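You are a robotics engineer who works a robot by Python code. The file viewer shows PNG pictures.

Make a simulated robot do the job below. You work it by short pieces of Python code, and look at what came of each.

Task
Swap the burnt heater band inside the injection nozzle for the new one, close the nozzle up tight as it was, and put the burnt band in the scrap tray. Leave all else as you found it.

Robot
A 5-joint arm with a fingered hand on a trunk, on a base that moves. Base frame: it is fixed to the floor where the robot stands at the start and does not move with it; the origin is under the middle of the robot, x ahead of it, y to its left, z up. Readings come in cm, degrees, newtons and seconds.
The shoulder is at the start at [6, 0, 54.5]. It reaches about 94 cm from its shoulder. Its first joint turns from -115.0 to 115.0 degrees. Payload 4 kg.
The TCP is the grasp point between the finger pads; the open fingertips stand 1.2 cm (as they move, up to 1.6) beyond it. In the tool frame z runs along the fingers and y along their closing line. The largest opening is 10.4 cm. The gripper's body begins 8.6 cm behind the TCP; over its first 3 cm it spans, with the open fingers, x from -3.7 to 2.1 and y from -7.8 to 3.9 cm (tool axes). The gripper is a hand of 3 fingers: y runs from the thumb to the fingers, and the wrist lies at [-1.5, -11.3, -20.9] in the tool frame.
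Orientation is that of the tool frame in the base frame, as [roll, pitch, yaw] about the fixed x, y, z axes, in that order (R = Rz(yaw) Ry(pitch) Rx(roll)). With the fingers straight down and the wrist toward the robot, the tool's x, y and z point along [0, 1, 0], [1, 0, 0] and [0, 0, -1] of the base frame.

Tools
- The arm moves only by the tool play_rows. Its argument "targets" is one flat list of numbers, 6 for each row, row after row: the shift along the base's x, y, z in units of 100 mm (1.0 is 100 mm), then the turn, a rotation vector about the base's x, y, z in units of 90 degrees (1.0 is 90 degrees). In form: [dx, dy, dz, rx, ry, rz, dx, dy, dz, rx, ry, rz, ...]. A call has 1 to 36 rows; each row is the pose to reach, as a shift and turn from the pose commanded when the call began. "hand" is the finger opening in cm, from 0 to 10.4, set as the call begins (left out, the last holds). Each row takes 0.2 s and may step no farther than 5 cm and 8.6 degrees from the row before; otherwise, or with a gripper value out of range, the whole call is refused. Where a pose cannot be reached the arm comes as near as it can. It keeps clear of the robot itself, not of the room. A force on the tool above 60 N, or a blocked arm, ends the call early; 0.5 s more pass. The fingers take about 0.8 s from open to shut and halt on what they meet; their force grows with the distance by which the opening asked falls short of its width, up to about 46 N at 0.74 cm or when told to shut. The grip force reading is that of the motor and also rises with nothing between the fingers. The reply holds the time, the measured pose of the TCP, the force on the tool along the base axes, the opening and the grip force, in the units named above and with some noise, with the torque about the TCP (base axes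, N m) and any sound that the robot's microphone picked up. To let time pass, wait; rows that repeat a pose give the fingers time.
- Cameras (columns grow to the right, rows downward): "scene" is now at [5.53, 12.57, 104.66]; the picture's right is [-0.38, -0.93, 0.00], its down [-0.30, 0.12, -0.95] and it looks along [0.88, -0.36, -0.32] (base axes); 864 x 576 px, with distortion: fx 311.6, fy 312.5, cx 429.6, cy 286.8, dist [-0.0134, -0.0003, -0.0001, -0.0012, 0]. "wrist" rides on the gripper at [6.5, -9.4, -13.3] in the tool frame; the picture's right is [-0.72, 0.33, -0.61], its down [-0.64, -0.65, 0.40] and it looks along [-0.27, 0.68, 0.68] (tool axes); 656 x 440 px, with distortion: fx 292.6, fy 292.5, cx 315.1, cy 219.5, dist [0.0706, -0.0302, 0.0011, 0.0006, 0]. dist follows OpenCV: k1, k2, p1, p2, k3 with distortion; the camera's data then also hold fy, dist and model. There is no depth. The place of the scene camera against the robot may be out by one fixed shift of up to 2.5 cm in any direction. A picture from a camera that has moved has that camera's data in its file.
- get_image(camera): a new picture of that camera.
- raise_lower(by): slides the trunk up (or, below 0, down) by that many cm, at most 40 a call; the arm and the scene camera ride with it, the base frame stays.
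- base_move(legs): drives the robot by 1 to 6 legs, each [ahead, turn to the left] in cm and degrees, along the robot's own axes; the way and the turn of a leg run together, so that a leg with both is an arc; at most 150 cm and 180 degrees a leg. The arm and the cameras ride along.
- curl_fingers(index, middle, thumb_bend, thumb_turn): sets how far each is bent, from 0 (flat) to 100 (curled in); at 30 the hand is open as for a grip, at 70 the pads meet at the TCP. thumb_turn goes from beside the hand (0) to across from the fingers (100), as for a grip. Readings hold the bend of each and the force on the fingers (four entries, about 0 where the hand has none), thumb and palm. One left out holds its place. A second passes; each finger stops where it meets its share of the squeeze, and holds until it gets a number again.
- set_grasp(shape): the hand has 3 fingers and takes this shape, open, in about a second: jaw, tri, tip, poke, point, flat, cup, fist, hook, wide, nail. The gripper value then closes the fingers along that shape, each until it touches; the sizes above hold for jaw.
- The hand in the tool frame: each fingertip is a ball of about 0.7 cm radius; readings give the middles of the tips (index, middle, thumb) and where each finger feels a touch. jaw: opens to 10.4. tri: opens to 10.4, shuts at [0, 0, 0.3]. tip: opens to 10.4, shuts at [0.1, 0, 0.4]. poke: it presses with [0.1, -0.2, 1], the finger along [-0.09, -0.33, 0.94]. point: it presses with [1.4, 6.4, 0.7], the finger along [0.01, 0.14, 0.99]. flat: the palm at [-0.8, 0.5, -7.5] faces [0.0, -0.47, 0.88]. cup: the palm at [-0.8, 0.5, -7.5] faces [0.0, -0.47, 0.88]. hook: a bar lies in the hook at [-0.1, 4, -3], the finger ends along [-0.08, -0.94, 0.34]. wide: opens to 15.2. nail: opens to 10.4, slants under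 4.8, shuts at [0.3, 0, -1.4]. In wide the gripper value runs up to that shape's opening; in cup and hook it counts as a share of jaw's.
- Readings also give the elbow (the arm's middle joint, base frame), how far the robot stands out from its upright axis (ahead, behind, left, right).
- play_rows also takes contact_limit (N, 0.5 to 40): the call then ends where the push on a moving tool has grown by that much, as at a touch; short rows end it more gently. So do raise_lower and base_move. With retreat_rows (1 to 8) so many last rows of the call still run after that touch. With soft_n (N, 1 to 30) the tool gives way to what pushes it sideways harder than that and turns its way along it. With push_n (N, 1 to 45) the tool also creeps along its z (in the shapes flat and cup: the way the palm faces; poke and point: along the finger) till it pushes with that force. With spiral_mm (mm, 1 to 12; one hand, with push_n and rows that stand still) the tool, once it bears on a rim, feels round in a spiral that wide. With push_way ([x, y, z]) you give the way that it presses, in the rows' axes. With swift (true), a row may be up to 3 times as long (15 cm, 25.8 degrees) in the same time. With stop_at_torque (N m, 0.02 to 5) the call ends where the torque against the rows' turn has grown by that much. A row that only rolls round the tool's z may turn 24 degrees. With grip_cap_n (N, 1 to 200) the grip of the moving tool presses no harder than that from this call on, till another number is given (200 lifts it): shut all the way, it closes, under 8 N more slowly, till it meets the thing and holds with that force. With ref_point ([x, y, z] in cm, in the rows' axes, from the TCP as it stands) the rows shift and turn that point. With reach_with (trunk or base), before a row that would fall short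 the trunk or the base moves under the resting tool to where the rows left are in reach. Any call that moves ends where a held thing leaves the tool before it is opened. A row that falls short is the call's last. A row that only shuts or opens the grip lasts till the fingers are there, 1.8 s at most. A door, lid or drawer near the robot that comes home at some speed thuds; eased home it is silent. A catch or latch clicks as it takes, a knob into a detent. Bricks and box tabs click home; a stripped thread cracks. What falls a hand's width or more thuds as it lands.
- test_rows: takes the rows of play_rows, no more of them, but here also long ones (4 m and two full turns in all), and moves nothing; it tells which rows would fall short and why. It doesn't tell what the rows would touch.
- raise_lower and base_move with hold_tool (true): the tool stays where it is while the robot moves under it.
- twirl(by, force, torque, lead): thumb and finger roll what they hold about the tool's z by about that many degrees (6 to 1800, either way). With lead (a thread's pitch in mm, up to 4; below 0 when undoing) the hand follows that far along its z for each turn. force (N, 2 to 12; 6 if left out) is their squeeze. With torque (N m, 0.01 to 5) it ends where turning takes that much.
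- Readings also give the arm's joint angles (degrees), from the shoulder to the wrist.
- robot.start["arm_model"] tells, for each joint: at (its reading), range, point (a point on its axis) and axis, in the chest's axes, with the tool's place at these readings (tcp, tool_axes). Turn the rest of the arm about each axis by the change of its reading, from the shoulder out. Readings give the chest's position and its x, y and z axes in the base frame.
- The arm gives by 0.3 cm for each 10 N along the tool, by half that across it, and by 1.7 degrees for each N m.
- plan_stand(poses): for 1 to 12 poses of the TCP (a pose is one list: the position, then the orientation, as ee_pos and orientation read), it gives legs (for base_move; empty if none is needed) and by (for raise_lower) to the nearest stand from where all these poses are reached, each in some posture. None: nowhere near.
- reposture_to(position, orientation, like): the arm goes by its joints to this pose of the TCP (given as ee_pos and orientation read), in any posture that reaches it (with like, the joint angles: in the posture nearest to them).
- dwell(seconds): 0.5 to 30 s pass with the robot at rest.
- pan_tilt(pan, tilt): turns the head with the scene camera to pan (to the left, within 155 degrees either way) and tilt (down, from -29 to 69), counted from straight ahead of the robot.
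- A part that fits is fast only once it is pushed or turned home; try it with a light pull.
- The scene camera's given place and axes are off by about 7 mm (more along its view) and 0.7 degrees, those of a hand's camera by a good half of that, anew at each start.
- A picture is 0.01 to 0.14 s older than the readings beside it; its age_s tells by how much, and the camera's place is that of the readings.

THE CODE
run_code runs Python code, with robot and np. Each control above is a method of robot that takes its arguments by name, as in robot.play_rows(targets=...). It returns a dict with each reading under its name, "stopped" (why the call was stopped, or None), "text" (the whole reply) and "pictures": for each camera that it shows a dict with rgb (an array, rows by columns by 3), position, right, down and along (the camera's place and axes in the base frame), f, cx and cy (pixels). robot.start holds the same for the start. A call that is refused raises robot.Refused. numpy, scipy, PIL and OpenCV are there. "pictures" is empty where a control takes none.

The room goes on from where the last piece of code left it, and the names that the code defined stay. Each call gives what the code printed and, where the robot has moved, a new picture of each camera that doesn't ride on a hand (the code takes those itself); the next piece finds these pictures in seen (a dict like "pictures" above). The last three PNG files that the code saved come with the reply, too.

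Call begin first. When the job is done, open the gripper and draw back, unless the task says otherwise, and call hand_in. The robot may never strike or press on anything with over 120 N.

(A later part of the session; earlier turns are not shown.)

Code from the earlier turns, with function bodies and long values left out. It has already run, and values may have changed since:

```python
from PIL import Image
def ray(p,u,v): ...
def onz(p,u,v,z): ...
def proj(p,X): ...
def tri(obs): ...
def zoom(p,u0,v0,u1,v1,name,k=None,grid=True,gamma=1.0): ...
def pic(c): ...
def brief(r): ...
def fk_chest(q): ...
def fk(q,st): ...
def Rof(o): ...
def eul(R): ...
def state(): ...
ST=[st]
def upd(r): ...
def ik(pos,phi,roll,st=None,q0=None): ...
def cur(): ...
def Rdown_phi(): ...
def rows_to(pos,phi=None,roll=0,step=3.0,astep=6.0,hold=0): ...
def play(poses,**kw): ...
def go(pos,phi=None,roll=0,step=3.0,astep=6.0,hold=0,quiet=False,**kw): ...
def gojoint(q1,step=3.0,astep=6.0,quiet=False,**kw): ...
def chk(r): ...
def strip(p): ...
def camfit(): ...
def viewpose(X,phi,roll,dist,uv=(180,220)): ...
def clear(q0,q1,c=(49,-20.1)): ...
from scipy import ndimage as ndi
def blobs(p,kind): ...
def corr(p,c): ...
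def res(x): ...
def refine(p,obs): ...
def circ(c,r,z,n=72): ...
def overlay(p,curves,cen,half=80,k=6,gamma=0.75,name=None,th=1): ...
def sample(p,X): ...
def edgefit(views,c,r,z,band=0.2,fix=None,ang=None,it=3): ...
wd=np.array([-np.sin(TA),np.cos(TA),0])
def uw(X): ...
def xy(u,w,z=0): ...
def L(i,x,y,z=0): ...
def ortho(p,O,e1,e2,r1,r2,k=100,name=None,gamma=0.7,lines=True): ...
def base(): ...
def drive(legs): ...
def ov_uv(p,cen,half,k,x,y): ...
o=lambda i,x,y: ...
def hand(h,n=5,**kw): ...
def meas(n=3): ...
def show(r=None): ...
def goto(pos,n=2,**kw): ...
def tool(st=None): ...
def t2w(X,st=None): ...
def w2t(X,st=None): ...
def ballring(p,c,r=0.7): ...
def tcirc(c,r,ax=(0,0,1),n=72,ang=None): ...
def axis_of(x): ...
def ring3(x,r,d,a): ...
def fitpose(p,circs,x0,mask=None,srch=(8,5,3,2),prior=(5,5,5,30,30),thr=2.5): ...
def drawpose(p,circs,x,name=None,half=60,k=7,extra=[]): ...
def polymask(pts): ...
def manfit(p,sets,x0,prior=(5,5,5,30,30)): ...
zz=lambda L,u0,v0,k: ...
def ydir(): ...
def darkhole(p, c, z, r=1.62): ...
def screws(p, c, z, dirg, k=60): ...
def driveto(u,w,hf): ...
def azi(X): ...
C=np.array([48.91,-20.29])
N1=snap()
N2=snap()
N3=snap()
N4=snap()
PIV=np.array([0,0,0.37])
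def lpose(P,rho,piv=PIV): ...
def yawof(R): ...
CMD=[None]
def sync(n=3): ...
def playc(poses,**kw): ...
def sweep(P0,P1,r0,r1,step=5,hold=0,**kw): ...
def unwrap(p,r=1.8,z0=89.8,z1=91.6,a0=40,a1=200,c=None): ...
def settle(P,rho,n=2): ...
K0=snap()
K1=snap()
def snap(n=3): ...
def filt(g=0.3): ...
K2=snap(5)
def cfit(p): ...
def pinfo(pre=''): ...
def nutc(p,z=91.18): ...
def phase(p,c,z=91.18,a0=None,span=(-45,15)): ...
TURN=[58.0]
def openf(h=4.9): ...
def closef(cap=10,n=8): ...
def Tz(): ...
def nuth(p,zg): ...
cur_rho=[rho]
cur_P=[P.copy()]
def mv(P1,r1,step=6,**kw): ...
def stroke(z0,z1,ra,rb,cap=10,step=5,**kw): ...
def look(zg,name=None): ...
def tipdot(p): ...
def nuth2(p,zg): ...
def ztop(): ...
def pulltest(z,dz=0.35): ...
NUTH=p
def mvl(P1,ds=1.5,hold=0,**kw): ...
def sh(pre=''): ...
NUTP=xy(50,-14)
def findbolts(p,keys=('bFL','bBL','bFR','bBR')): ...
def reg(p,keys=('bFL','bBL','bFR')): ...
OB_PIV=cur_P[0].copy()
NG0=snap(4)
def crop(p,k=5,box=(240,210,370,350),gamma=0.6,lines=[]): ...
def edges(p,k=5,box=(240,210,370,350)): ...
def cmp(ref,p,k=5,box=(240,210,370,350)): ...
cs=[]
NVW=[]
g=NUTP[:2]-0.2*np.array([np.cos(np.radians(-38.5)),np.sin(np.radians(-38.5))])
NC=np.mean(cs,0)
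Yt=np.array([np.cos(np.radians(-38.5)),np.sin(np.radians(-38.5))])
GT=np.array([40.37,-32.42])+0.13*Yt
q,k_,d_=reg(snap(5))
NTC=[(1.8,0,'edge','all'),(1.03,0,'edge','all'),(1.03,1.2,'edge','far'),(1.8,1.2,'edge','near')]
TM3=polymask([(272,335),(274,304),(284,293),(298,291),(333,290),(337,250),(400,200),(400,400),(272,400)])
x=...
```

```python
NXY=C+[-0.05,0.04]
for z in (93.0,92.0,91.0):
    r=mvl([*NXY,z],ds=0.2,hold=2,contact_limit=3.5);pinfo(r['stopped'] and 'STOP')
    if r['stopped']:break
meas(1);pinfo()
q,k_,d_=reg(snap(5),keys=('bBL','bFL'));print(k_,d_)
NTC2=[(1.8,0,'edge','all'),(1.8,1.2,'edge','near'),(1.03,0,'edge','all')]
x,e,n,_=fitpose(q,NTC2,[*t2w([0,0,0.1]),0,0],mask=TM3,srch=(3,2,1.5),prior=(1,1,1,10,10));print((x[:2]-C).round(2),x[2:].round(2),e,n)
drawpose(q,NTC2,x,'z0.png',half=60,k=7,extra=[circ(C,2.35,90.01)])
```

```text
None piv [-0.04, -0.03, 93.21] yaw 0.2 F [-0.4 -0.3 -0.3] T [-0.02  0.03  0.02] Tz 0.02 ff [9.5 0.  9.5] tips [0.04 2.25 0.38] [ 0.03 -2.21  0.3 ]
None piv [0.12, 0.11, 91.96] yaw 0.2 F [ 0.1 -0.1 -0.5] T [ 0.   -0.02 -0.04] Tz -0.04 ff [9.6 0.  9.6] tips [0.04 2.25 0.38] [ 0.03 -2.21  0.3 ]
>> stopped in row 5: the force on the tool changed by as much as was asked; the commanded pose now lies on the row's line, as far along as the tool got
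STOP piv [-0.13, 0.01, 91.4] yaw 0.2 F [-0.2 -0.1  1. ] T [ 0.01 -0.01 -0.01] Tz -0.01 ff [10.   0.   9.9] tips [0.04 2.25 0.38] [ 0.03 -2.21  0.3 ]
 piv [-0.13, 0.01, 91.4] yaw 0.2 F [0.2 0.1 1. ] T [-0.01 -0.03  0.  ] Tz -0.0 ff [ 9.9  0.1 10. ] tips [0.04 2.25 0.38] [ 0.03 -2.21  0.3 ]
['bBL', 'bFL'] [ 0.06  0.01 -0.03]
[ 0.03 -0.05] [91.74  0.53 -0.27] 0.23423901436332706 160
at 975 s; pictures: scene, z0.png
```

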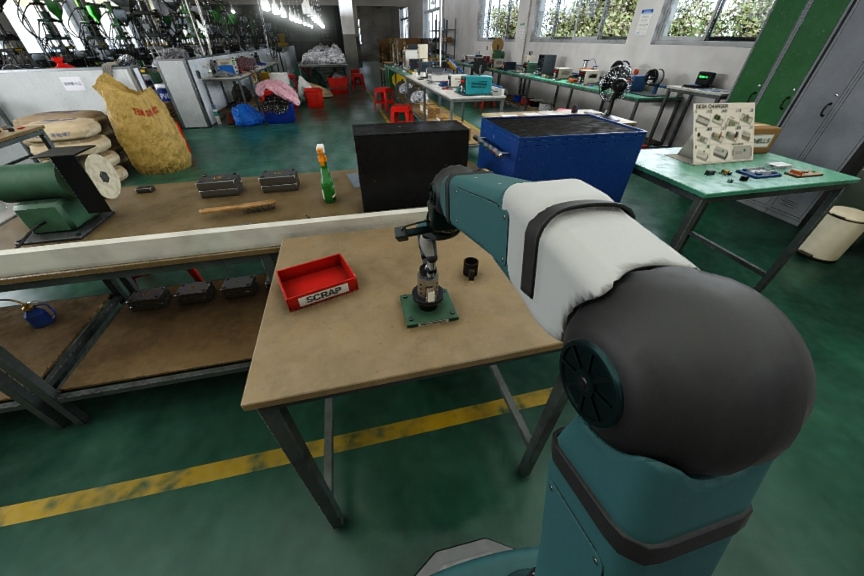

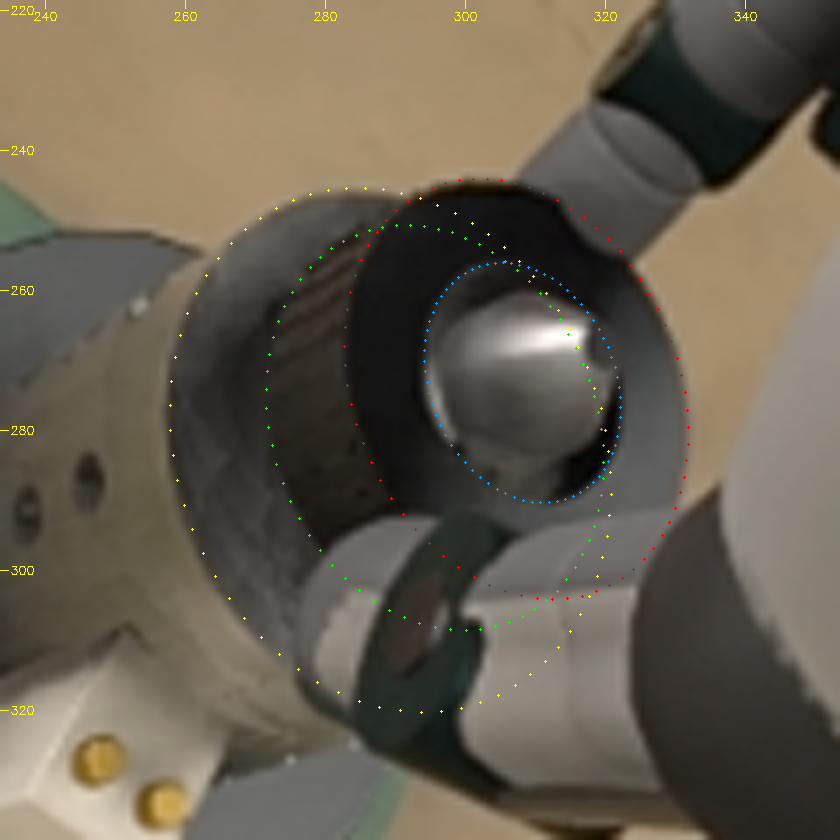

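```python
TURN[0]=1440.0;T_START=1440.0
y0=yawof(tool()[1]);zc=cur_P[0][2]
r=mv([*NXY,zc-0.05],15,step=3,hold=2);TURN[0]+=yawof(tool()[1])-y0;pinfo('%5.0f'%TURN[0])
openf();filt(0.3)
for i in range(4):
    z=ztop()-0.5;stroke(z,z-0.08,-20,20,cap=7,step=4)
free=pulltest(ztop()-0.55,dz=0.4);print('free',free)
q,k_,d_=reg(snap(5),keys=('bBL','bFL'))
x,e,n,_=fitpose(q,NTC2,[*C,ztop()+0.4*free,0,0],mask=TM3,srch=(3,2,1.5),prior=(0.03,0.03,1,10,10));print((x[:2]-C).round(2),x[2:].round(2),e,n,ztop())
drawpose(q,NTC2,x,'z0.png',half=60,k=7,extra=[circ(C,2.35,90.01)])
```

```text
1427 piv [-0.05, 0.04, 91.36] yaw -12.6 F [ 0.5 -0.8  1.6] T [0.04 0.02 0.04] Tz 0.041 ff [10.8  0.   9.8] tips [-0.04  2.21  0.38] [ 0.03 -2.21  0.3 ]
 1393 piv [-0.01, 0.02, 91.3] yaw -17.0 F [-0.1  0.8  0.8] T [-0.02  0.02  0.07] Tz 0.069 ff [7.  0.1 7.6] tips [-0.05  2.12  0.4 ] [-0.08 -2.34  0.35]
 1359 piv [-0.03, 0.04, 91.15] yaw -17.1 F [ 2.9 -0.5 -0.2] T [-0.03 -0.02  0.01] Tz 0.011 ff [8.1 0.  5.7] tips [0.   2.22 0.36] [ 0.02 -2.28  0.36]
 1324 piv [-0.01, -0.02, 91.19] yaw -17.2 F [ 2.  -0.5  0.3] T [-0.05 -0.03  0.04] Tz 0.042 ff [7.8 0.1 5.9] tips [0.02 2.26 0.48] [-0.07 -2.35  0.37]
 1290 piv [0.09, -0.05, 91.13] yaw -16.9 F [ 2.4 -0.2  1.4] T [-0.06 -0.02  0.04] Tz 0.043 ff [7.6 0.1 6. ] tips [0.05 2.04 0.34] [-0.04 -2.44  0.35]
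>> stopped in row 2: the force on the tool changed by as much as was asked; the commanded pose now lies on the row's line, as far along as the tool got
pull at 1290 Fz 0.19 0.2 stopped in row 2: the force on the tool changed by as much as was asked; the commanded pose now lies on the row's line, as far along as the tool got 91.43
free False
[-0. -0.] [91.77  0.61 -0.52] 0.21359194168082804 166 91.71761921405258
at 1021 s; pictures: scene, z0.png
```

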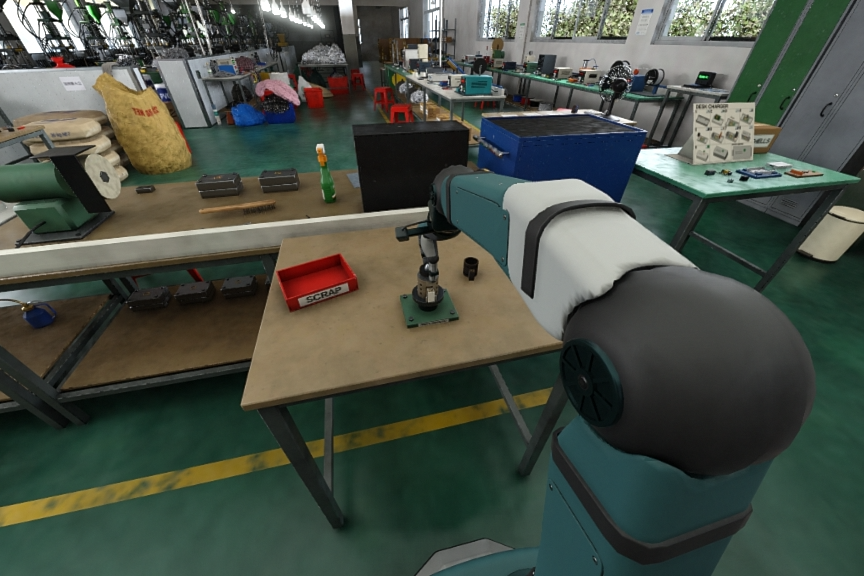

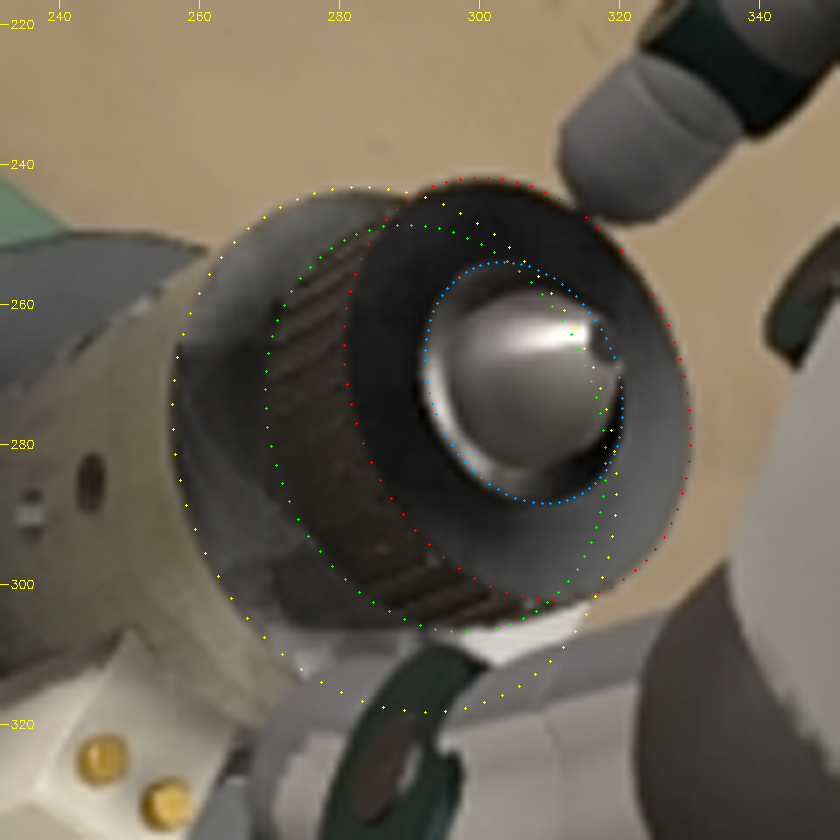

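```python
def height(zg,name=None):
    mv([*C,cur_P[0][2]],0,step=7);filt(0.2);q,k_,d_=reg(snap(5),keys=('bBL','bFL'))
    x,e,n,_=fitpose(q,NTC2[:2],[*C,zg,0,0],mask=TM3,srch=(3,2,1.5),prior=(0.02,0.02,1,1,1));c,z=nuth2(q,zg)
    print('turn',round(TURN[0]),'pred',round(ztop(),2),'fit',x[2].round(2),'vs tip',round(z,2),(c-C).round(2),k_)
    return q,drawpose(q,NTC2,x,name,half=50,k=5,extra=[circ(C,2.35,90.01)])
ims=[]
for k in range(2):
    for i in range(8):
        z=max(ztop()-0.5,90.85);stroke(z,z-0.03,-35,35,cap=10)
        if Tz()>0.2: break
    ims.append(height(ztop())[1])
Image.fromarray(np.hstack(ims)).save('m.png')
```

```text
1232 piv [-0.01, -0.12, 91.24] yaw -29.1 F [-1.8 -2.1 -0.1] T [-0.05  0.02  0.03] Tz 0.029 ff [9.2 0.  9.2] tips [0.01 2.18 0.41] [-0.04 -2.33  0.3 ]
 1172 piv [-0.06, 0.03, 91.17] yaw -29.3 F [-1.   0.4  0.1] T [-0.02  0.04  0.04] Tz 0.039 ff [8.3 0.  9.9] tips [0.05 2.11 0.38] [ 0.11 -2.34  0.26]
 1113 piv [0.0, 0.04, 91.18] yaw -29.2 F [ 1.2 -1.4 -0.4] T [0.   0.01 0.04] Tz 0.042 ff [9.6 0.1 8.8] tips [-0.08  2.09  0.39] [ 0.   -2.25  0.29]
 1054 piv [0.03, 0.01, 91.28] yaw -29.1 F [-0.9 -1.2  0.3] T [-0.05  0.04  0.02] Tz 0.02 ff [10.2  0.   9.4] tips [-0.01  2.09  0.42] [-0.06 -2.34  0.32]
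  995 piv [-0.07, 0.09, 91.06] yaw -29.2 F [-1.4 -0.8  0.5] T [-0.03  0.01  0.05] Tz 0.051 ff [8.4 0.1 8.8] tips [0.16 2.18 0.45] [ 0.09 -2.36  0.4 ]
  937 piv [0.03, 0.11, 91.0] yaw -29.0 F [-2.6 -0.2  0.1] T [-0.04  0.01  0.04] Tz 0.041 ff [7.9 0.  8.9] tips [-0.02  2.16  0.33] [ 0.07 -2.29  0.35]
  878 piv [-0.01, -0.11, 90.96] yaw -29.0 F [-0.6 -0.4  0.3] T [-0.05 -0.04  0.05] Tz 0.049 ff [8.7 0.1 9. ] tips [-0.07  2.09  0.43] [ 0.18 -2.32  0.27]
  819 piv [0.13, 0.15, 91.06] yaw -29.2 F [ 0.8 -0.3  0.1] T [-0.01  0.    0.01] Tz 0.009 ff [9.5 0.  8.8] tips [-0.01  2.21  0.42] [-0.12 -2.33  0.28]
turn 819 pred 91.52 fit 91.56 vs tip 91.54 [0.   0.03] ['bBL', 'bFL']
  760 piv [0.01, 0.01, 90.96] yaw -28.9 F [-0.1 -0.4  0. ] T [-0.05  0.01  0.03] Tz 0.03 ff [8.9 0.1 8.7] tips [0.06 2.27 0.39] [ 0.07 -2.22  0.37]
  701 piv [0.04, 0.05, 90.85] yaw -29.5 F [ 0.2  1.2 -0.2] T [-0.03 -0.02  0.04] Tz 0.039 ff [8.5 0.  9.3] tips [0.07 2.16 0.41] [ 0.   -2.28  0.33]
  642 piv [0.07, -0.02, 91.05] yaw -29.0 F [-0.4 -0.  -0. ] T [-0.07  0.03  0.08] Tz 0.08 ff [8.9 0.1 9. ] tips [0.01 2.21 0.4 ] [-0.01 -2.33  0.22]
  583 piv [0.08, -0.12, 90.91] yaw -28.9 F [0.3 0.1 0. ] T [-0.04  0.    0.02] Tz 0.021 ff [9.6 0.  9.3] tips [-0.07  2.06  0.39] [ 0.02 -2.38  0.26]
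  524 piv [0.09, 0.07, 90.88] yaw -29.2 F [ 1.   0.2 -0.1] T [0.01 0.01 0.07] Tz 0.07 ff [8.5 0.  9.3] tips [-0.01  2.25  0.37] [ 0.   -2.34  0.24]
  465 piv [0.1, 0.06, 90.95] yaw -29.1 F [1.3 0.5 0.1] T [-0.03 -0.01  0.05] Tz 0.05 ff [8.8 0.1 9. ] tips [-0.03  2.22  0.43] [-0.02 -2.33  0.32]
  407 piv [-0.08, -0.04, 90.86] yaw -29.0 F [ 1.8 -0.8  0.6] T [-0.03 -0.02  0.01] Tz 0.014 ff [9.7 0.  7.8] tips [0.05 2.25 0.32] [ 0.05 -2.24  0.23]
  348 piv [0.06, 0.09, 90.89] yaw -29.2 F [ 1.2 -0.5 -0.1] T [-0.08 -0.01 -0.03] Tz -0.03 ff [10.6  0.   8.3] tips [0.03 2.19 0.44] [ 0.12 -2.22  0.21]
turn 348 pred 91.32 fit 91.35 vs tip 91.32 [ 0.01 -0.02] ['bBL', 'bFL']
at 1184 s; pictures: scene, m.png
```

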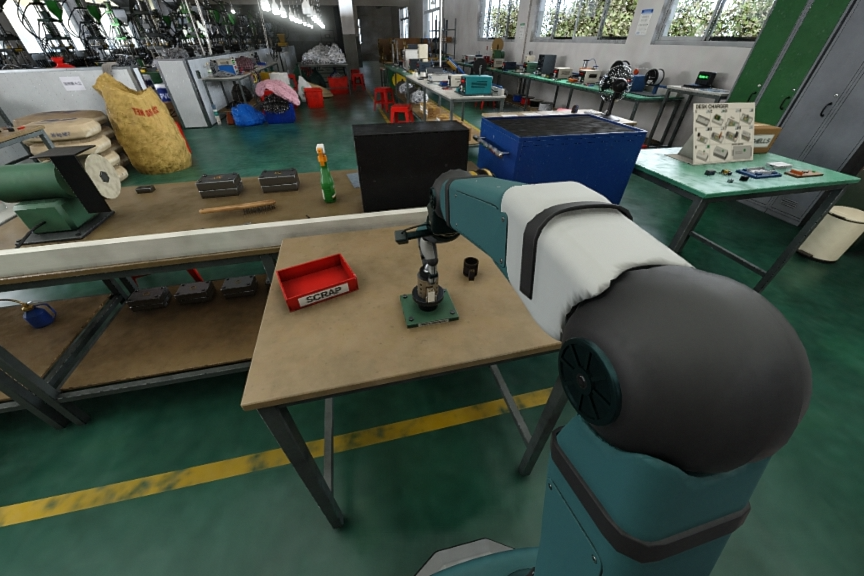

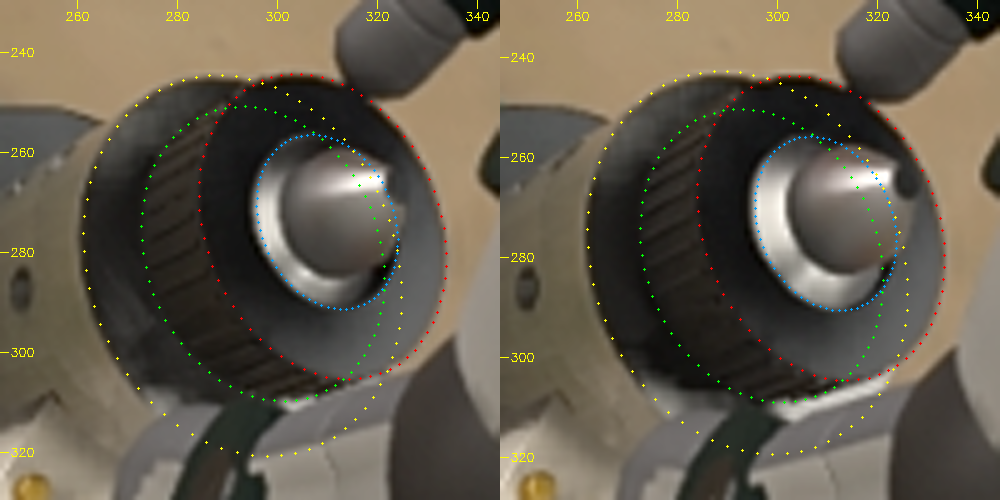

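```python
def finestroke(z,ra,rb,cap=10,d=10,lim=0.13):
    mv([*C,z],ra,step=7);filt(0.2);closef(cap);y=yawof(tool()[1]);out=[];hit=False
    for r1 in np.arange(ra+d,rb+.1,d):
        mv([*C,z],r1,step=4);meas(2);y1=yawof(tool()[1]);TURN[0]+=y1-y;y=y1;t=Tz();ft=ST[0]['fingertips']
        out.append('%.0f:%.2f(%.2f)'%(TURN[0],t,(ft[0][0]-ft[2][0])/2))
        if t>lim: hit=True;break
    print(' '.join(out));return hit
for i in range(9):
    hit=finestroke(90.85,-35,35)
    if hit: break
    openf();filt(0.2)
pinfo(hit)
q=snap(4);overlay(q,[],[*C,90.5],half=55,k=6,gamma=0.55,name='m.png')
```

```text
340:0.01(0.04) 331:0.03(-0.01) 322:0.04(-0.03) 314:0.03(0.03) 305:0.03(-0.04) 297:0.04(-0.04) 289:0.02(0.01)
280:0.04(0.00) 272:0.03(-0.08) 263:0.01(-0.08) 255:0.02(-0.03) 246:0.04(-0.07) 238:0.04(-0.12) 230:0.03(-0.09)
222:0.04(0.04) 213:0.05(-0.04) 204:0.05(-0.04) 196:0.03(-0.05) 187:0.03(-0.11) 179:0.05(-0.05) 171:0.03(-0.03)
162:0.05(0.05) 154:0.01(0.00) 146:0.05(0.00) 137:0.05(0.00) 128:0.03(0.01) 120:0.02(-0.04) 112:0.04(0.03)
104:0.03(0.01) 95:0.06(-0.06) 87:-0.00(0.04) 78:0.04(0.05) 69:0.04(0.03) 61:0.03(0.04) 53:0.03(0.04)
45:0.04(-0.01) 36:0.05(-0.01) 28:0.02(-0.10) 19:0.01(-0.10) 11:0.03(0.02) 2:0.02(-0.01) -6:0.02(0.05)
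-14:0.02(0.07) -23:0.04(-0.01) -31:0.03(0.01) -40:0.02(0.07) -49:0.06(0.07) -57:0.01(0.07) -65:0.03(0.09)
-73:0.05(0.06) -81:0.07(-0.04) -90:0.12(-0.01) -99:0.14(0.04)
True piv [-0.02, 0.23, 90.8] yaw -4.1 F [-1.3 -1.4  0.1] T [-0.04 -0.03  0.14] Tz 0.138 ff [9.  0.  9.6] tips [-0.04  2.11  0.42] [-0.11 -2.15  0.25]
at 1340 s; pictures: scene, m.png
```

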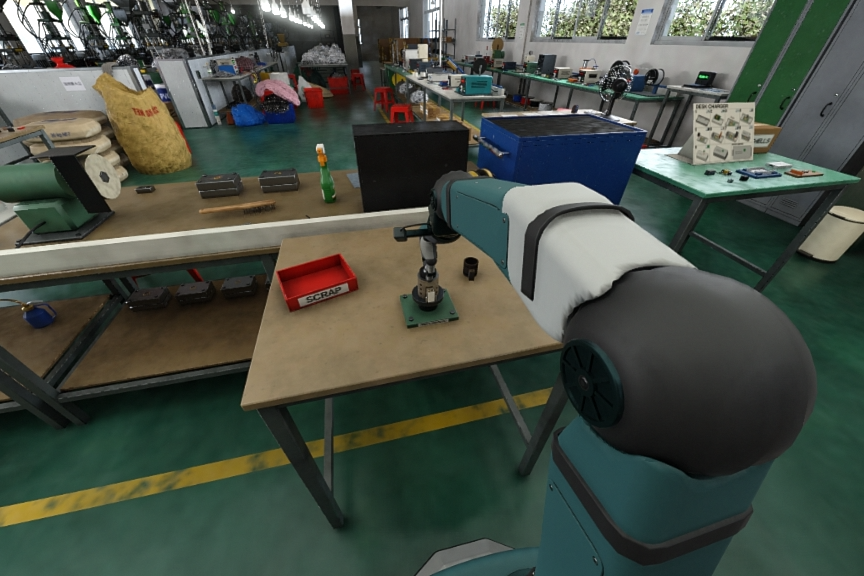

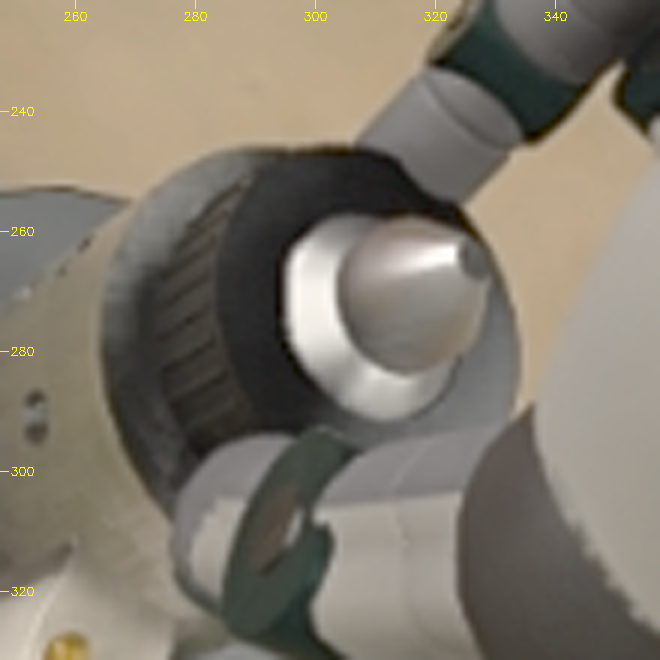

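```python
def kn(q):
    q=reg(q,keys=('bBL','bFL'))[0]
    x=fitpose(q,NTC2[:1],[*C,91.18,0,0],mask=TM3,srch=(3,2,1.5),prior=(1,1,0.01,0.05,0.05))[0];c=x[:2]
    a=np.arange(70,125,0.25);zz_=np.arange(90.3,91.05,0.05);ar=np.radians(a)
    X=np.stack([c[0]+1.8*np.cos(ar)[None]+0*zz_[:,None],c[1]+1.8*np.sin(ar)[None]+0*zz_[:,None],zz_[:,None]+0*ar[None]],2)
    I=sample(q,X).astype(float).sum(2).mean(0);I=I/ndi.gaussian_filter1d(I,30)-1
    w=np.hanning(len(a));f=(w*I*np.exp(-2j*np.pi*a/10)).sum()/w.sum()
    return round((-np.degrees(np.angle(-f))/36)%10,1),round(abs(f),3),unwrap(q,c=c,a0=50,a1=160,z0=90.1,z1=91.3)
print('start',kn(N1)[:2],kn(N3)[:2])
ims=[kn(N1)[2]];y=yawof(tool()[1])
k=kn(snap(4));ims.append(k[2]);print(k[:2]);meas(3);pinfo()
for i in range(7):
    mv([*C,90.85],cur_rho[0]+3,step=3);meas(3);y1=yawof(tool()[1]);TURN[0]+=y1-y;y=y1;t=Tz();pinfo('%.0f'%TURN[0])
    k=kn(snap(4));ims.append(k[2]);print('   knurl',k[:2])
    if t>0.27: break
Image.fromarray(np.vstack(ims)).save('m.png')
```

```text
start (np.float64(7.7), np.float64(0.065)) (np.float64(8.0), np.float64(0.072))
(np.float64(5.2), np.float64(0.094))
 piv [-0.03, 0.22, 90.81] yaw -4.1 F [-1.7 -2.3  0.4] T [-0.03 -0.02  0.15] Tz 0.151 ff [9.  0.  9.7] tips [-0.04  2.11  0.42] [ 0.01 -2.21  0.3 ]
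-101 piv [-0.06, 0.23, 90.81] yaw -6.6 F [-0.3 -2.1  0.3] T [-0.04 -0.    0.15] Tz 0.156 ff [9.8 0.  9.4] tips [0.   2.33 0.43] [ 0.01 -2.21  0.3 ]
   knurl (np.float64(2.7), np.float64(0.103))
-104 piv [-0.01, 0.1, 90.79] yaw -9.3 F [ 0.  -0.6 -1.6] T [-0.04 -0.04  0.17] Tz 0.167 ff [9.8 0.  9.4] tips [0.   2.33 0.43] [ 0.11 -2.27  0.32]
   knurl (np.float64(2.7), np.float64(0.115))
-106 piv [0.04, 0.13, 90.81] yaw -11.9 F [-0.8  1.6 -0.2] T [-0.01 -0.04  0.18] Tz 0.184 ff [ 8.9  0.1 10.1] tips [0.   2.33 0.43] [ 0.11 -2.27  0.32]
   knurl (np.float64(0.3), np.float64(0.114))
-109 piv [0.05, 0.17, 90.83] yaw -14.2 F [1.5 1.2 0.2] T [-0.02 -0.02  0.18] Tz 0.178 ff [10.7  0.1  9.3] tips [0.   2.33 0.43] [-0.03 -2.25  0.24]
   knurl (np.float64(8.6), np.float64(0.109))
-111 piv [0.05, 0.18, 90.87] yaw -16.9 F [ 1.2  1.4 -2.2] T [-0.04 -0.03  0.18] Tz 0.175 ff [10.4  0.1  9.6] tips [0.   2.33 0.43] [ 0.   -2.21  0.33]
   knurl (np.float64(6.9), np.float64(0.108))
-114 piv [0.05, 0.17, 90.83] yaw -19.4 F [ 0.1  0.3 -0.5] T [-0.03 -0.02  0.21] Tz 0.207 ff [10.3  0.1 10.2] tips [0.   2.33 0.43] [ 0.   -2.21  0.33]
   knurl (np.float64(4.9), np.float64(0.113))
-116 piv [0.01, 0.1, 90.84] yaw -21.7 F [0.7 0.6 0.1] T [-0.02 -0.02  0.17] Tz 0.173 ff [10.5  0.   9.9] tips [0.   2.33 0.43] [ 0.08 -2.23  0.3 ]
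   knurl (np.float64(3.0), np.float64(0.1))
at 1379 s; pictures: scene, m.png
```

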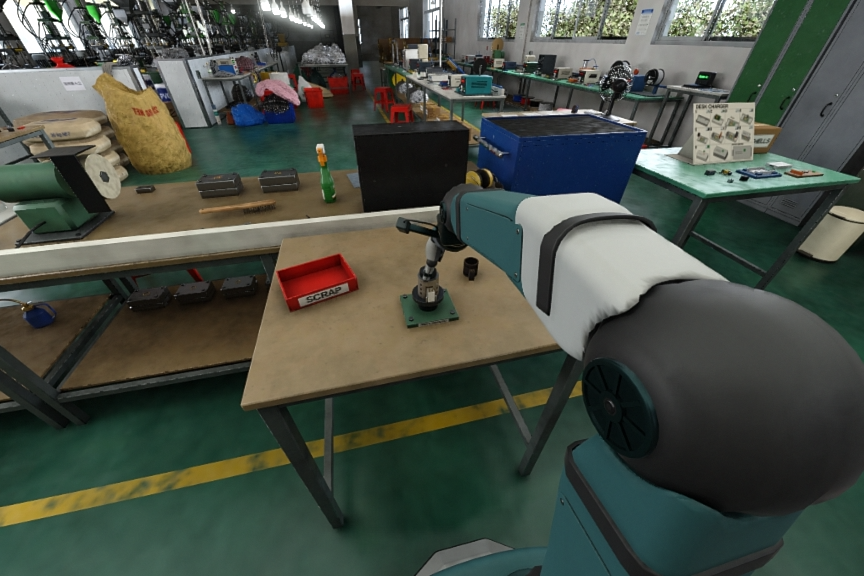

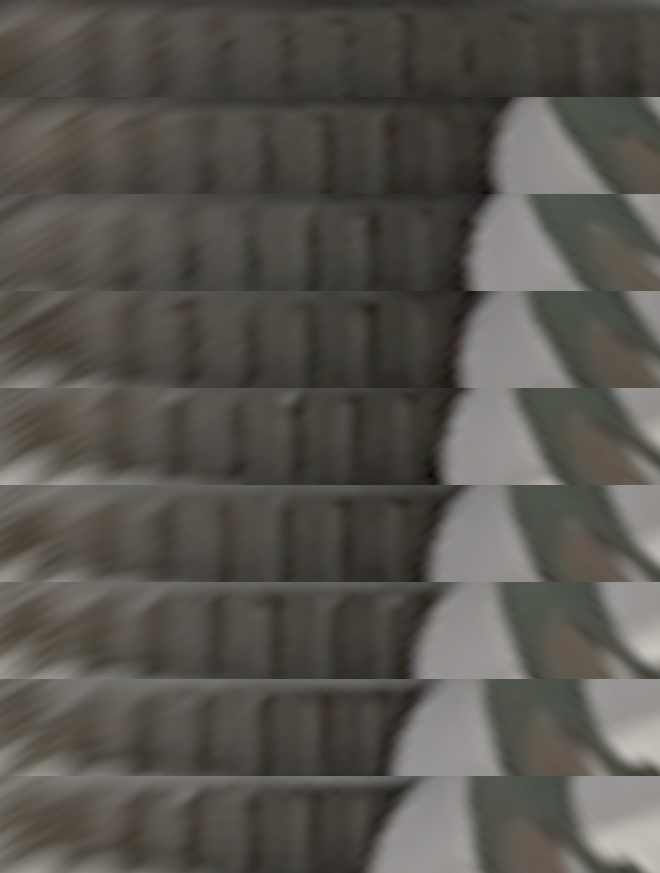

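```python
for nm,q in dict(N1=N1,N2=N2,N3=N3,N4=N4,K0=K0,K1=K1,K2=K2).items(): print(nm,kn(q)[:2])
print('held',kn(snap(4))[:2])
openf();filt(0.3)
print('released',kn(snap(4))[:2])
mv([*C,90.85],-12,step=7);filt(0.3);print('at -12',kn(snap(4))[:2])
closef(13);meas(4);pinfo();print('gripped',kn(snap(4))[:2]);y=yawof(tool()[1]);ims=[]
for i in range(10):
    mv([*C,90.85],cur_rho[0]+3,step=3);meas(3);y1=yawof(tool()[1]);TURN[0]+=y1-y;y=y1;t=Tz();pinfo('%.0f'%TURN[0])
    k=kn(snap(4));ims.append(k[2]);print('   knurl',k[:2])
    if t>0.28: break
Image.fromarray(np.vstack(ims)).save('m.png')
```

```text
N1 (np.float64(7.7), np.float64(0.065))
N2 (np.float64(8.1), np.float64(0.063))
N3 (np.float64(8.0), np.float64(0.072))
N4 (np.float64(8.7), np.float64(0.068))
K0 (np.float64(8.3), np.float64(0.04))
K1 (np.float64(6.1), np.float64(0.052))
K2 (np.float64(2.0), np.float64(0.048))
held (np.float64(2.3), np.float64(0.115))
released (np.float64(2.2), np.float64(0.109))
at -12 (np.float64(0.6), np.float64(0.141))
 piv [-0.08, -0.02, 90.81] yaw 10.5 F [-0.3 -0.7  0.1] T [-0.   -0.01  0.03] Tz 0.033 ff [11.7  0.  11.9] tips [0.02 2.34 0.37] [ 0.03 -2.12  0.24]
gripped (np.float64(1.0), np.float64(0.143))
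-119 piv [-0.03, 0.0, 90.8] yaw 8.0 F [-0.2 -2.2 -0. ] T [-0.02 -0.02  0.16] Tz 0.164 ff [12.1  0.  12.4] tips [0.05 2.26 0.42] [ 0.03 -2.12  0.24]
   knurl (np.float64(0.1), np.float64(0.125))
-121 piv [0.0, 0.05, 90.8] yaw 5.5 F [-0.8 -3.9 -0. ] T [-0.01 -0.03  0.21] Tz 0.207 ff [12.3  0.  13. ] tips [-0.02  2.31  0.39] [-0.19 -2.19  0.27]
   knurl (np.float64(9.7), np.float64(0.122))
-124 piv [-0.05, 0.22, 90.78] yaw 2.8 F [2.6 4.2 0. ] T [ 0.01 -0.04  0.03] Tz 0.019 ff [12.9  0.  12.3] tips [0.03 2.22 0.42] [ 0.38 -2.2   0.29]
   knurl (np.float64(9.8), np.float64(0.12))
-127 piv [-0.01, 0.23, 90.76] yaw -0.1 F [ 4.   6.6 -0.1] T [-0.   -0.02 -0.04] Tz -0.046 ff [13.   0.  13.5] tips [0.05 2.23 0.43] [ 0.2  -2.24  0.29]
   knurl (np.float64(9.8), np.float64(0.129))
-129 piv [0.03, 0.23, 90.78] yaw -2.4 F [4.  8.4 0.1] T [ 0.01 -0.01  0.  ] Tz -0.006 ff [12.7  0.1 13.3] tips [0.05 2.23 0.43] [ 0.09 -2.3   0.32]
   knurl (np.float64(0.3), np.float64(0.119))
-132 piv [0.03, 0.28, 90.77] yaw -5.0 F [4.3 6.6 0.4] T [0.02 0.01 0.07] Tz 0.057 ff [13.8  0.  12.6] tips [0.18 2.22 0.37] [ 0.04 -2.2   0.32]
   knurl (np.float64(0.1), np.float64(0.128))
-134 piv [0.11, 0.13, 90.75] yaw -7.6 F [2.2 3.6 0.2] T [ 0.01 -0.02  0.06] Tz 0.058 ff [12.2  0.1 12.6] tips [0.14 2.21 0.38] [ 0.06 -2.16  0.37]
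   knurl (np.float64(1.5), np.float64(0.138))
-137 piv [0.12, 0.15, 90.76] yaw -10.0 F [2.  2.4 0.1] T [-0.01  0.01  0.08] Tz 0.083 ff [11.8  0.1 12.2] tips [0.14 2.21 0.38] [-0.03 -2.15  0.27]
   knurl (np.float64(1.8), np.float64(0.127))
-140 piv [0.16, 0.11, 90.78] yaw -12.8 F [-0.5  1.8  0.5] T [0.02 0.07 0.17] Tz 0.169 ff [11.5  0.  13.9] tips [0.1  2.2  0.35] [ 0.04 -2.17  0.27]
   knurl (np.float64(1.3), np.float64(0.113))
-142 piv [-0.02, 0.05, 90.81] yaw -15.3 F [2.3 1.1 0.4] T [-0.03 -0.03  0.18] Tz 0.183 ff [12.8  0.  11.8] tips [0.01 2.19 0.29] [ 0.18 -2.15  0.32]
   knurl (np.float64(0.2), np.float64(0.115))
at 1427 s; pictures: scene, m.png
```

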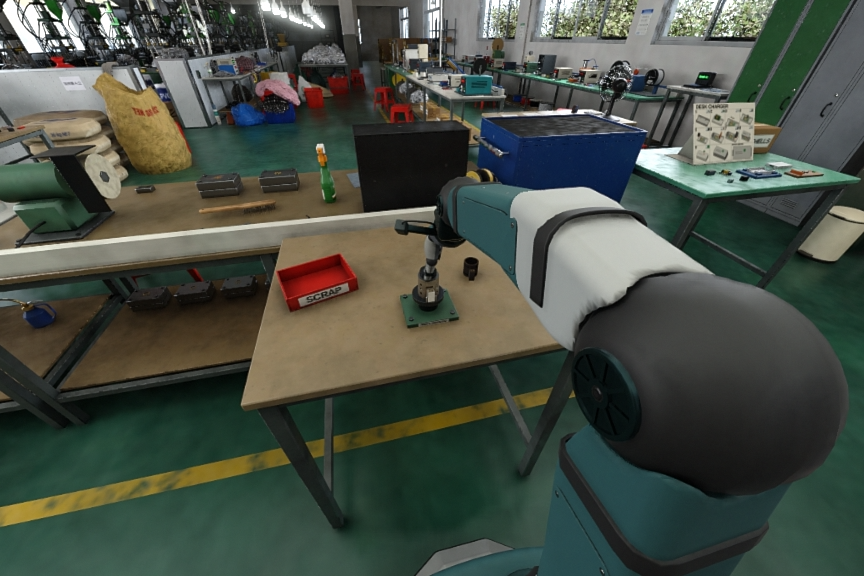

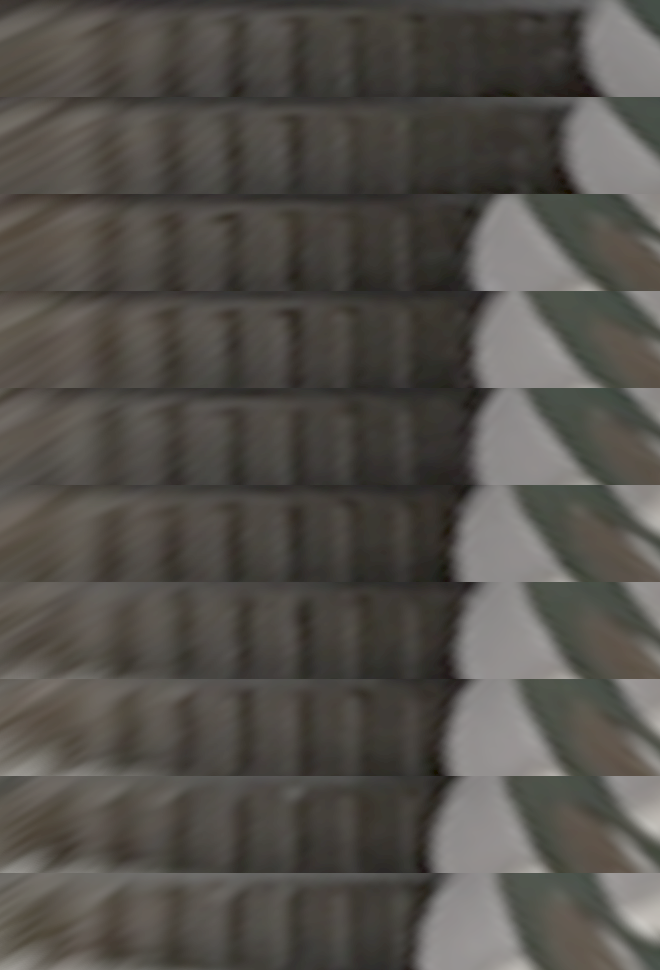

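```python
openf();filt(0.3)
mv([*C,90.82],8,step=7);filt(0.3);mv([*C,90.82],8);print('open',kn(snap(4))[:2])
closef(11);meas(4);pinfo();y=yawof(tool()[1]);y00=y
for i in range(14):
    mv([*C,90.82],cur_rho[0]-1.5,step=3);meas(2);y1=yawof(tool()[1]);y=y1
    s_=ST[0];print('hand %+.1f Tz %.3f'%(y-y00,Tz()),'F',np.round(s_['mean force'],1),'knurl',kn(snap(3))[:2])
```

```text
open (np.float64(9.8), np.float64(0.118))
 piv [-0.08, -0.05, 90.83] yaw -6.8 F [-0.2  0.2 -0. ] T [-0.02 -0.03 -0.03] Tz -0.03 ff [ 9.8  0.  10.2] tips [0.03 2.18 0.36] [ 0.04 -2.26  0.3 ]
hand +1.0 Tz -0.061 F [-1.2 -0.4 -1.9] knurl (np.float64(9.8), np.float64(0.112))
hand +2.4 Tz -0.105 F [-0.5  0.4 -1. ] knurl (np.float64(9.6), np.float64(0.126))
hand +3.7 Tz -0.145 F [-0.4  0.4  0. ] knurl (np.float64(9.5), np.float64(0.124))
hand +5.0 Tz -0.104 F [ 0.3 -2.8  0. ] knurl (np.float64(9.4), np.float64(0.113))
hand +6.2 Tz -0.053 F [-0.9 -5.4  0.2] knurl (np.float64(9.6), np.float64(0.115))
hand +7.7 Tz -0.079 F [-1.5 -6.7 -0.2] knurl (np.float64(9.3), np.float64(0.111))
hand +9.0 Tz -0.075 F [-1.7 -6.9  0.2] knurl (np.float64(9.3), np.float64(0.118))
hand +10.3 Tz -0.110 F [-1.8 -7.4  0. ] knurl (np.float64(9.2), np.float64(0.105))
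hand +11.5 Tz -0.140 F [-0.3 -7.3  0.2] knurl (np.float64(9.8), np.float64(0.117))
hand +12.6 Tz -0.161 F [ 0.7 -6.6  0. ] knurl (np.float64(9.5), np.float64(0.101))
hand +13.9 Tz -0.163 F [ 1.4 -6.6  0.1] knurl (np.float64(9.4), np.float64(0.111))
hand +15.2 Tz -0.227 F [ 0.3 -7.2 -0.1] knurl (np.float64(9.2), np.float64(0.109))
hand +16.7 Tz -0.064 F [ 0.3 -4.2  0.2] knurl (np.float64(9.3), np.float64(0.117))
hand +18.0 Tz -0.095 F [ 0.9 -3.2  0.3] knurl (np.float64(9.3), np.float64(0.124))
at 1464 s; pictures: scene
```

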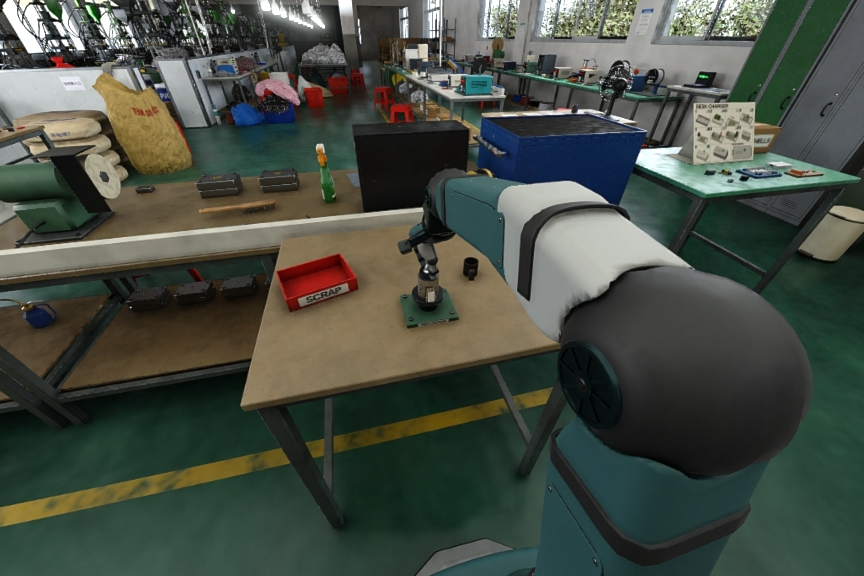

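```python
openf();filt(0.3)
mv([*C,90.82],-6,step=7);filt(0.3);mv([*C,90.82],-6)
closef(11);meas(4);y00=yawof(tool()[1])
for i in range(6):
    r=mv([*C,90.82],cur_rho[0]+2,step=3);meas(2);t=Tz()
    print('hand %+.1f Tz %.3f'%(yawof(tool()[1])-y00,t),'F',np.round(ST[0]['mean force'],1),'knurl',kn(snap(3))[:2])
    if t>0.22: break
r=openf();filt(0.3);chk(r)
q,im=height(91.18);print(kn(q)[:2])
Image.fromarray(cmp(N3,q,k=5,box=(230,225,355,345))).save('m.png')
mvl([*C,98],ds=0.7,contact_limit=5);filt(0.3)
```

```text
hand -1.7 Tz 0.106 F [ 1.6 -0.7  0. ] knurl (np.float64(9.3), np.float64(0.117))
hand -3.6 Tz 0.131 F [ 1.8 -0.4 -0.2] knurl (np.float64(9.3), np.float64(0.119))
hand -5.3 Tz 0.129 F [ 0.6 -1.9 -0.1] knurl (np.float64(9.0), np.float64(0.12))
hand -7.1 Tz 0.065 F [ 1.9 -0.3  0.2] knurl (np.float64(9.4), np.float64(0.128))
hand -8.5 Tz 0.026 F [2.  1.  0.6] knurl (np.float64(9.3), np.float64(0.123))
hand -10.6 Tz 0.076 F [2.2 1.7 0. ] knurl (np.float64(9.9), np.float64(0.116))
turn -142 pred 91.12 fit 91.2 vs tip 91.18 [-0.01 -0.  ] ['bBL', 'bFL']
(np.float64(9.2), np.float64(0.112))
at 1492 s; pictures: scene, m.png
```

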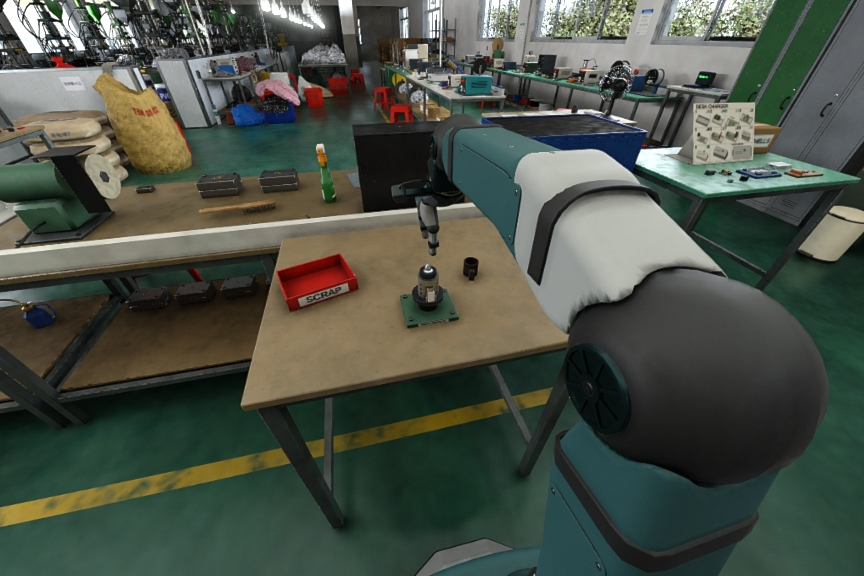

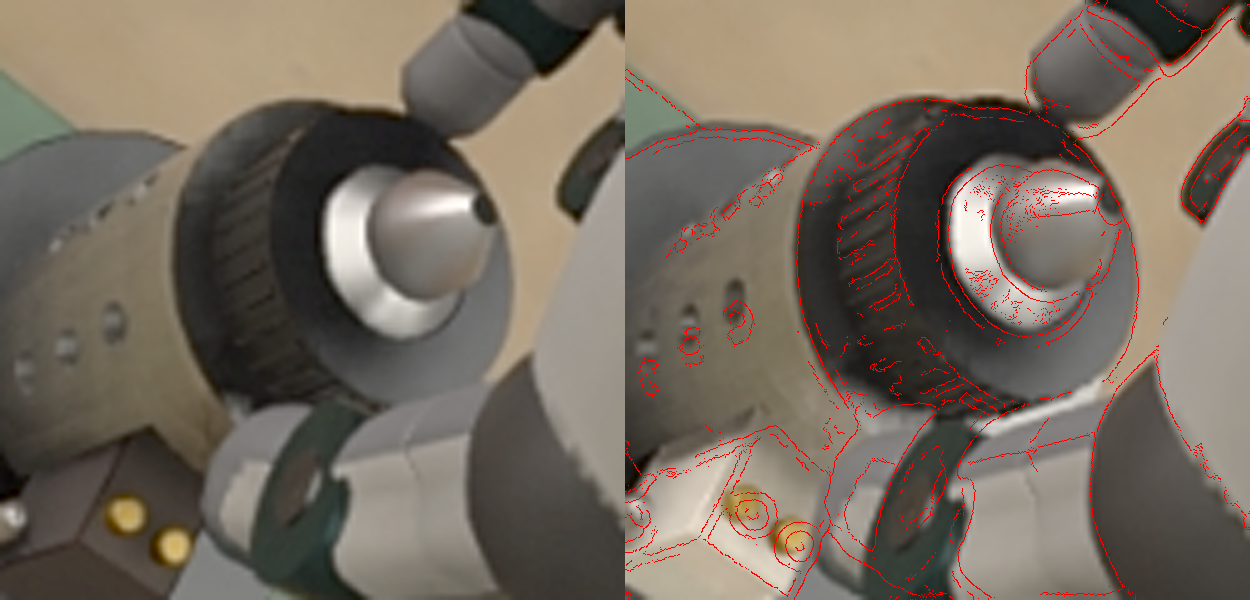

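```python
upd(robot.set_grasp(shape='tri'));playc([CMD[0]]*4,hand=7.6)
r=upd(robot.raise_lower(by=13));chk(r);sync(1);cur_P[0]=CMD[0][0]+CMD[0][1]@PIV;sh();print(r['chest position'])
upd(robot.pan_tilt(pan=0,tilt=45))
mvl(xy(66,18,102),ds=2);filt(0.4)
TV=snap();Image.fromarray(TV['rgb']).save('w.png')
mvl(xy(68,12,97),ds=2);filt(0.4)
TV2=snap();Image.fromarray(TV2['rgb']).save('w2.png')
```

```text
piv [ 48.96 -20.25 110.97] ori [180.   0.  67.] F [ 0.1 -0.  -0.2] T [-0.03  0.03  0.01] gap 7.45 ff [0.1 0.1 0. ] None
[-7.68, 2.12, 97.14]
at 1504 s; pictures: scene, w.png, w2.png
```

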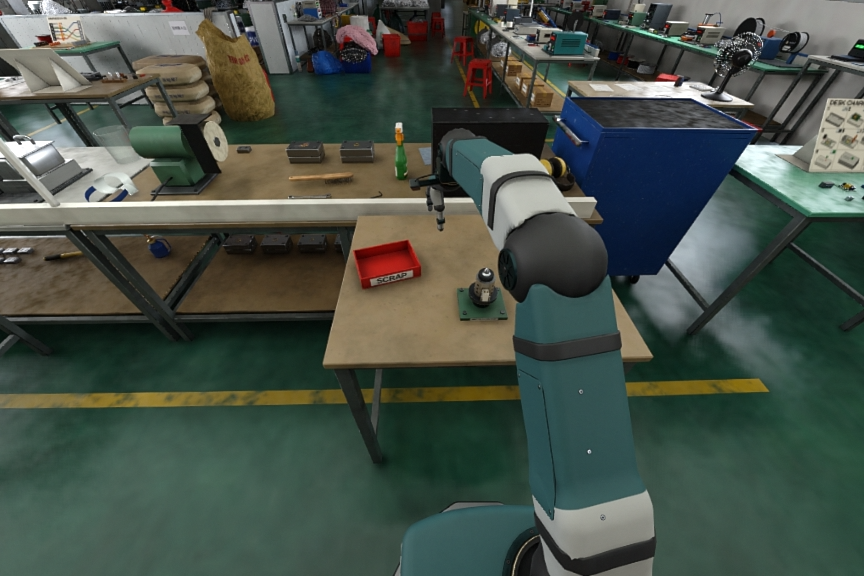

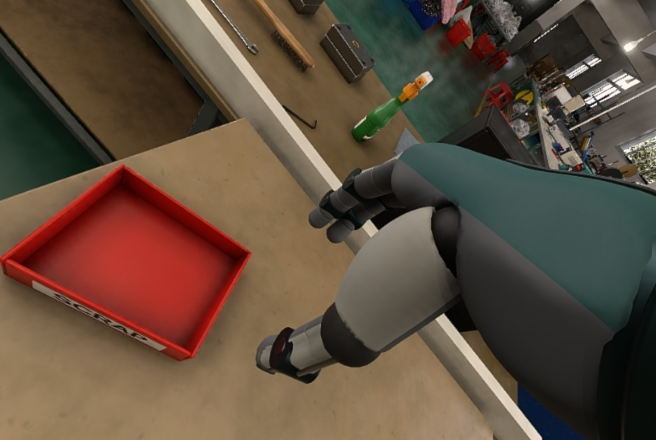

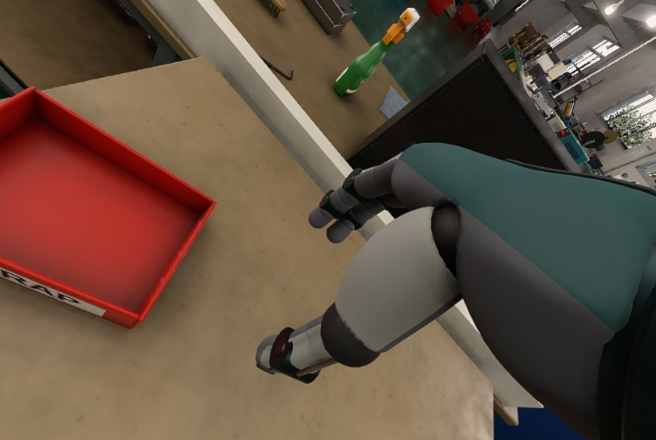

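```python
cs=[tri([(TV,*a),(TV2,*b)]) for a,b in [((123,166),(33,87)),((252,254),(217,202)),((193,358),(140,322))]]
for X,e in cs: print(uw(X).round(1),X[2].round(1),np.round(e,2))
TC=(cs[0][0]+cs[2][0])/2;print('centre',uw(TC))
mvl([*OB_PIV[:2],99],ds=2);filt(0.4);mvl([*OB_PIV[:2],88],ds=1.5);filt(0.4);mvl([*OB_PIV[:2],86],ds=1);filt(0.4)
r=mvl([*OB_PIV[:2],82.35],ds=0.4,contact_limit=3);sh()
q=snap(4);Image.fromarray(cmp(NG0,q)).save('m.png')
```

```text
[70.8 35.6] 84.3 [0.08 0.08]
[75.5 19.8] 84.7 [0.07 0.07]
[63.6 16.1] 84.3 [0.01 0.01]
centre [67.20211839 25.82758499]
 piv [ 53.46 -37.93  82.46] ori [-180.     0.1   54.6] F [0.2 0.2 0. ] T [ 0.02 -0.03  0.05] gap 7.45 ff [0.  0.1 0. ] None
at 1513 s; pictures: scene, m.png
```

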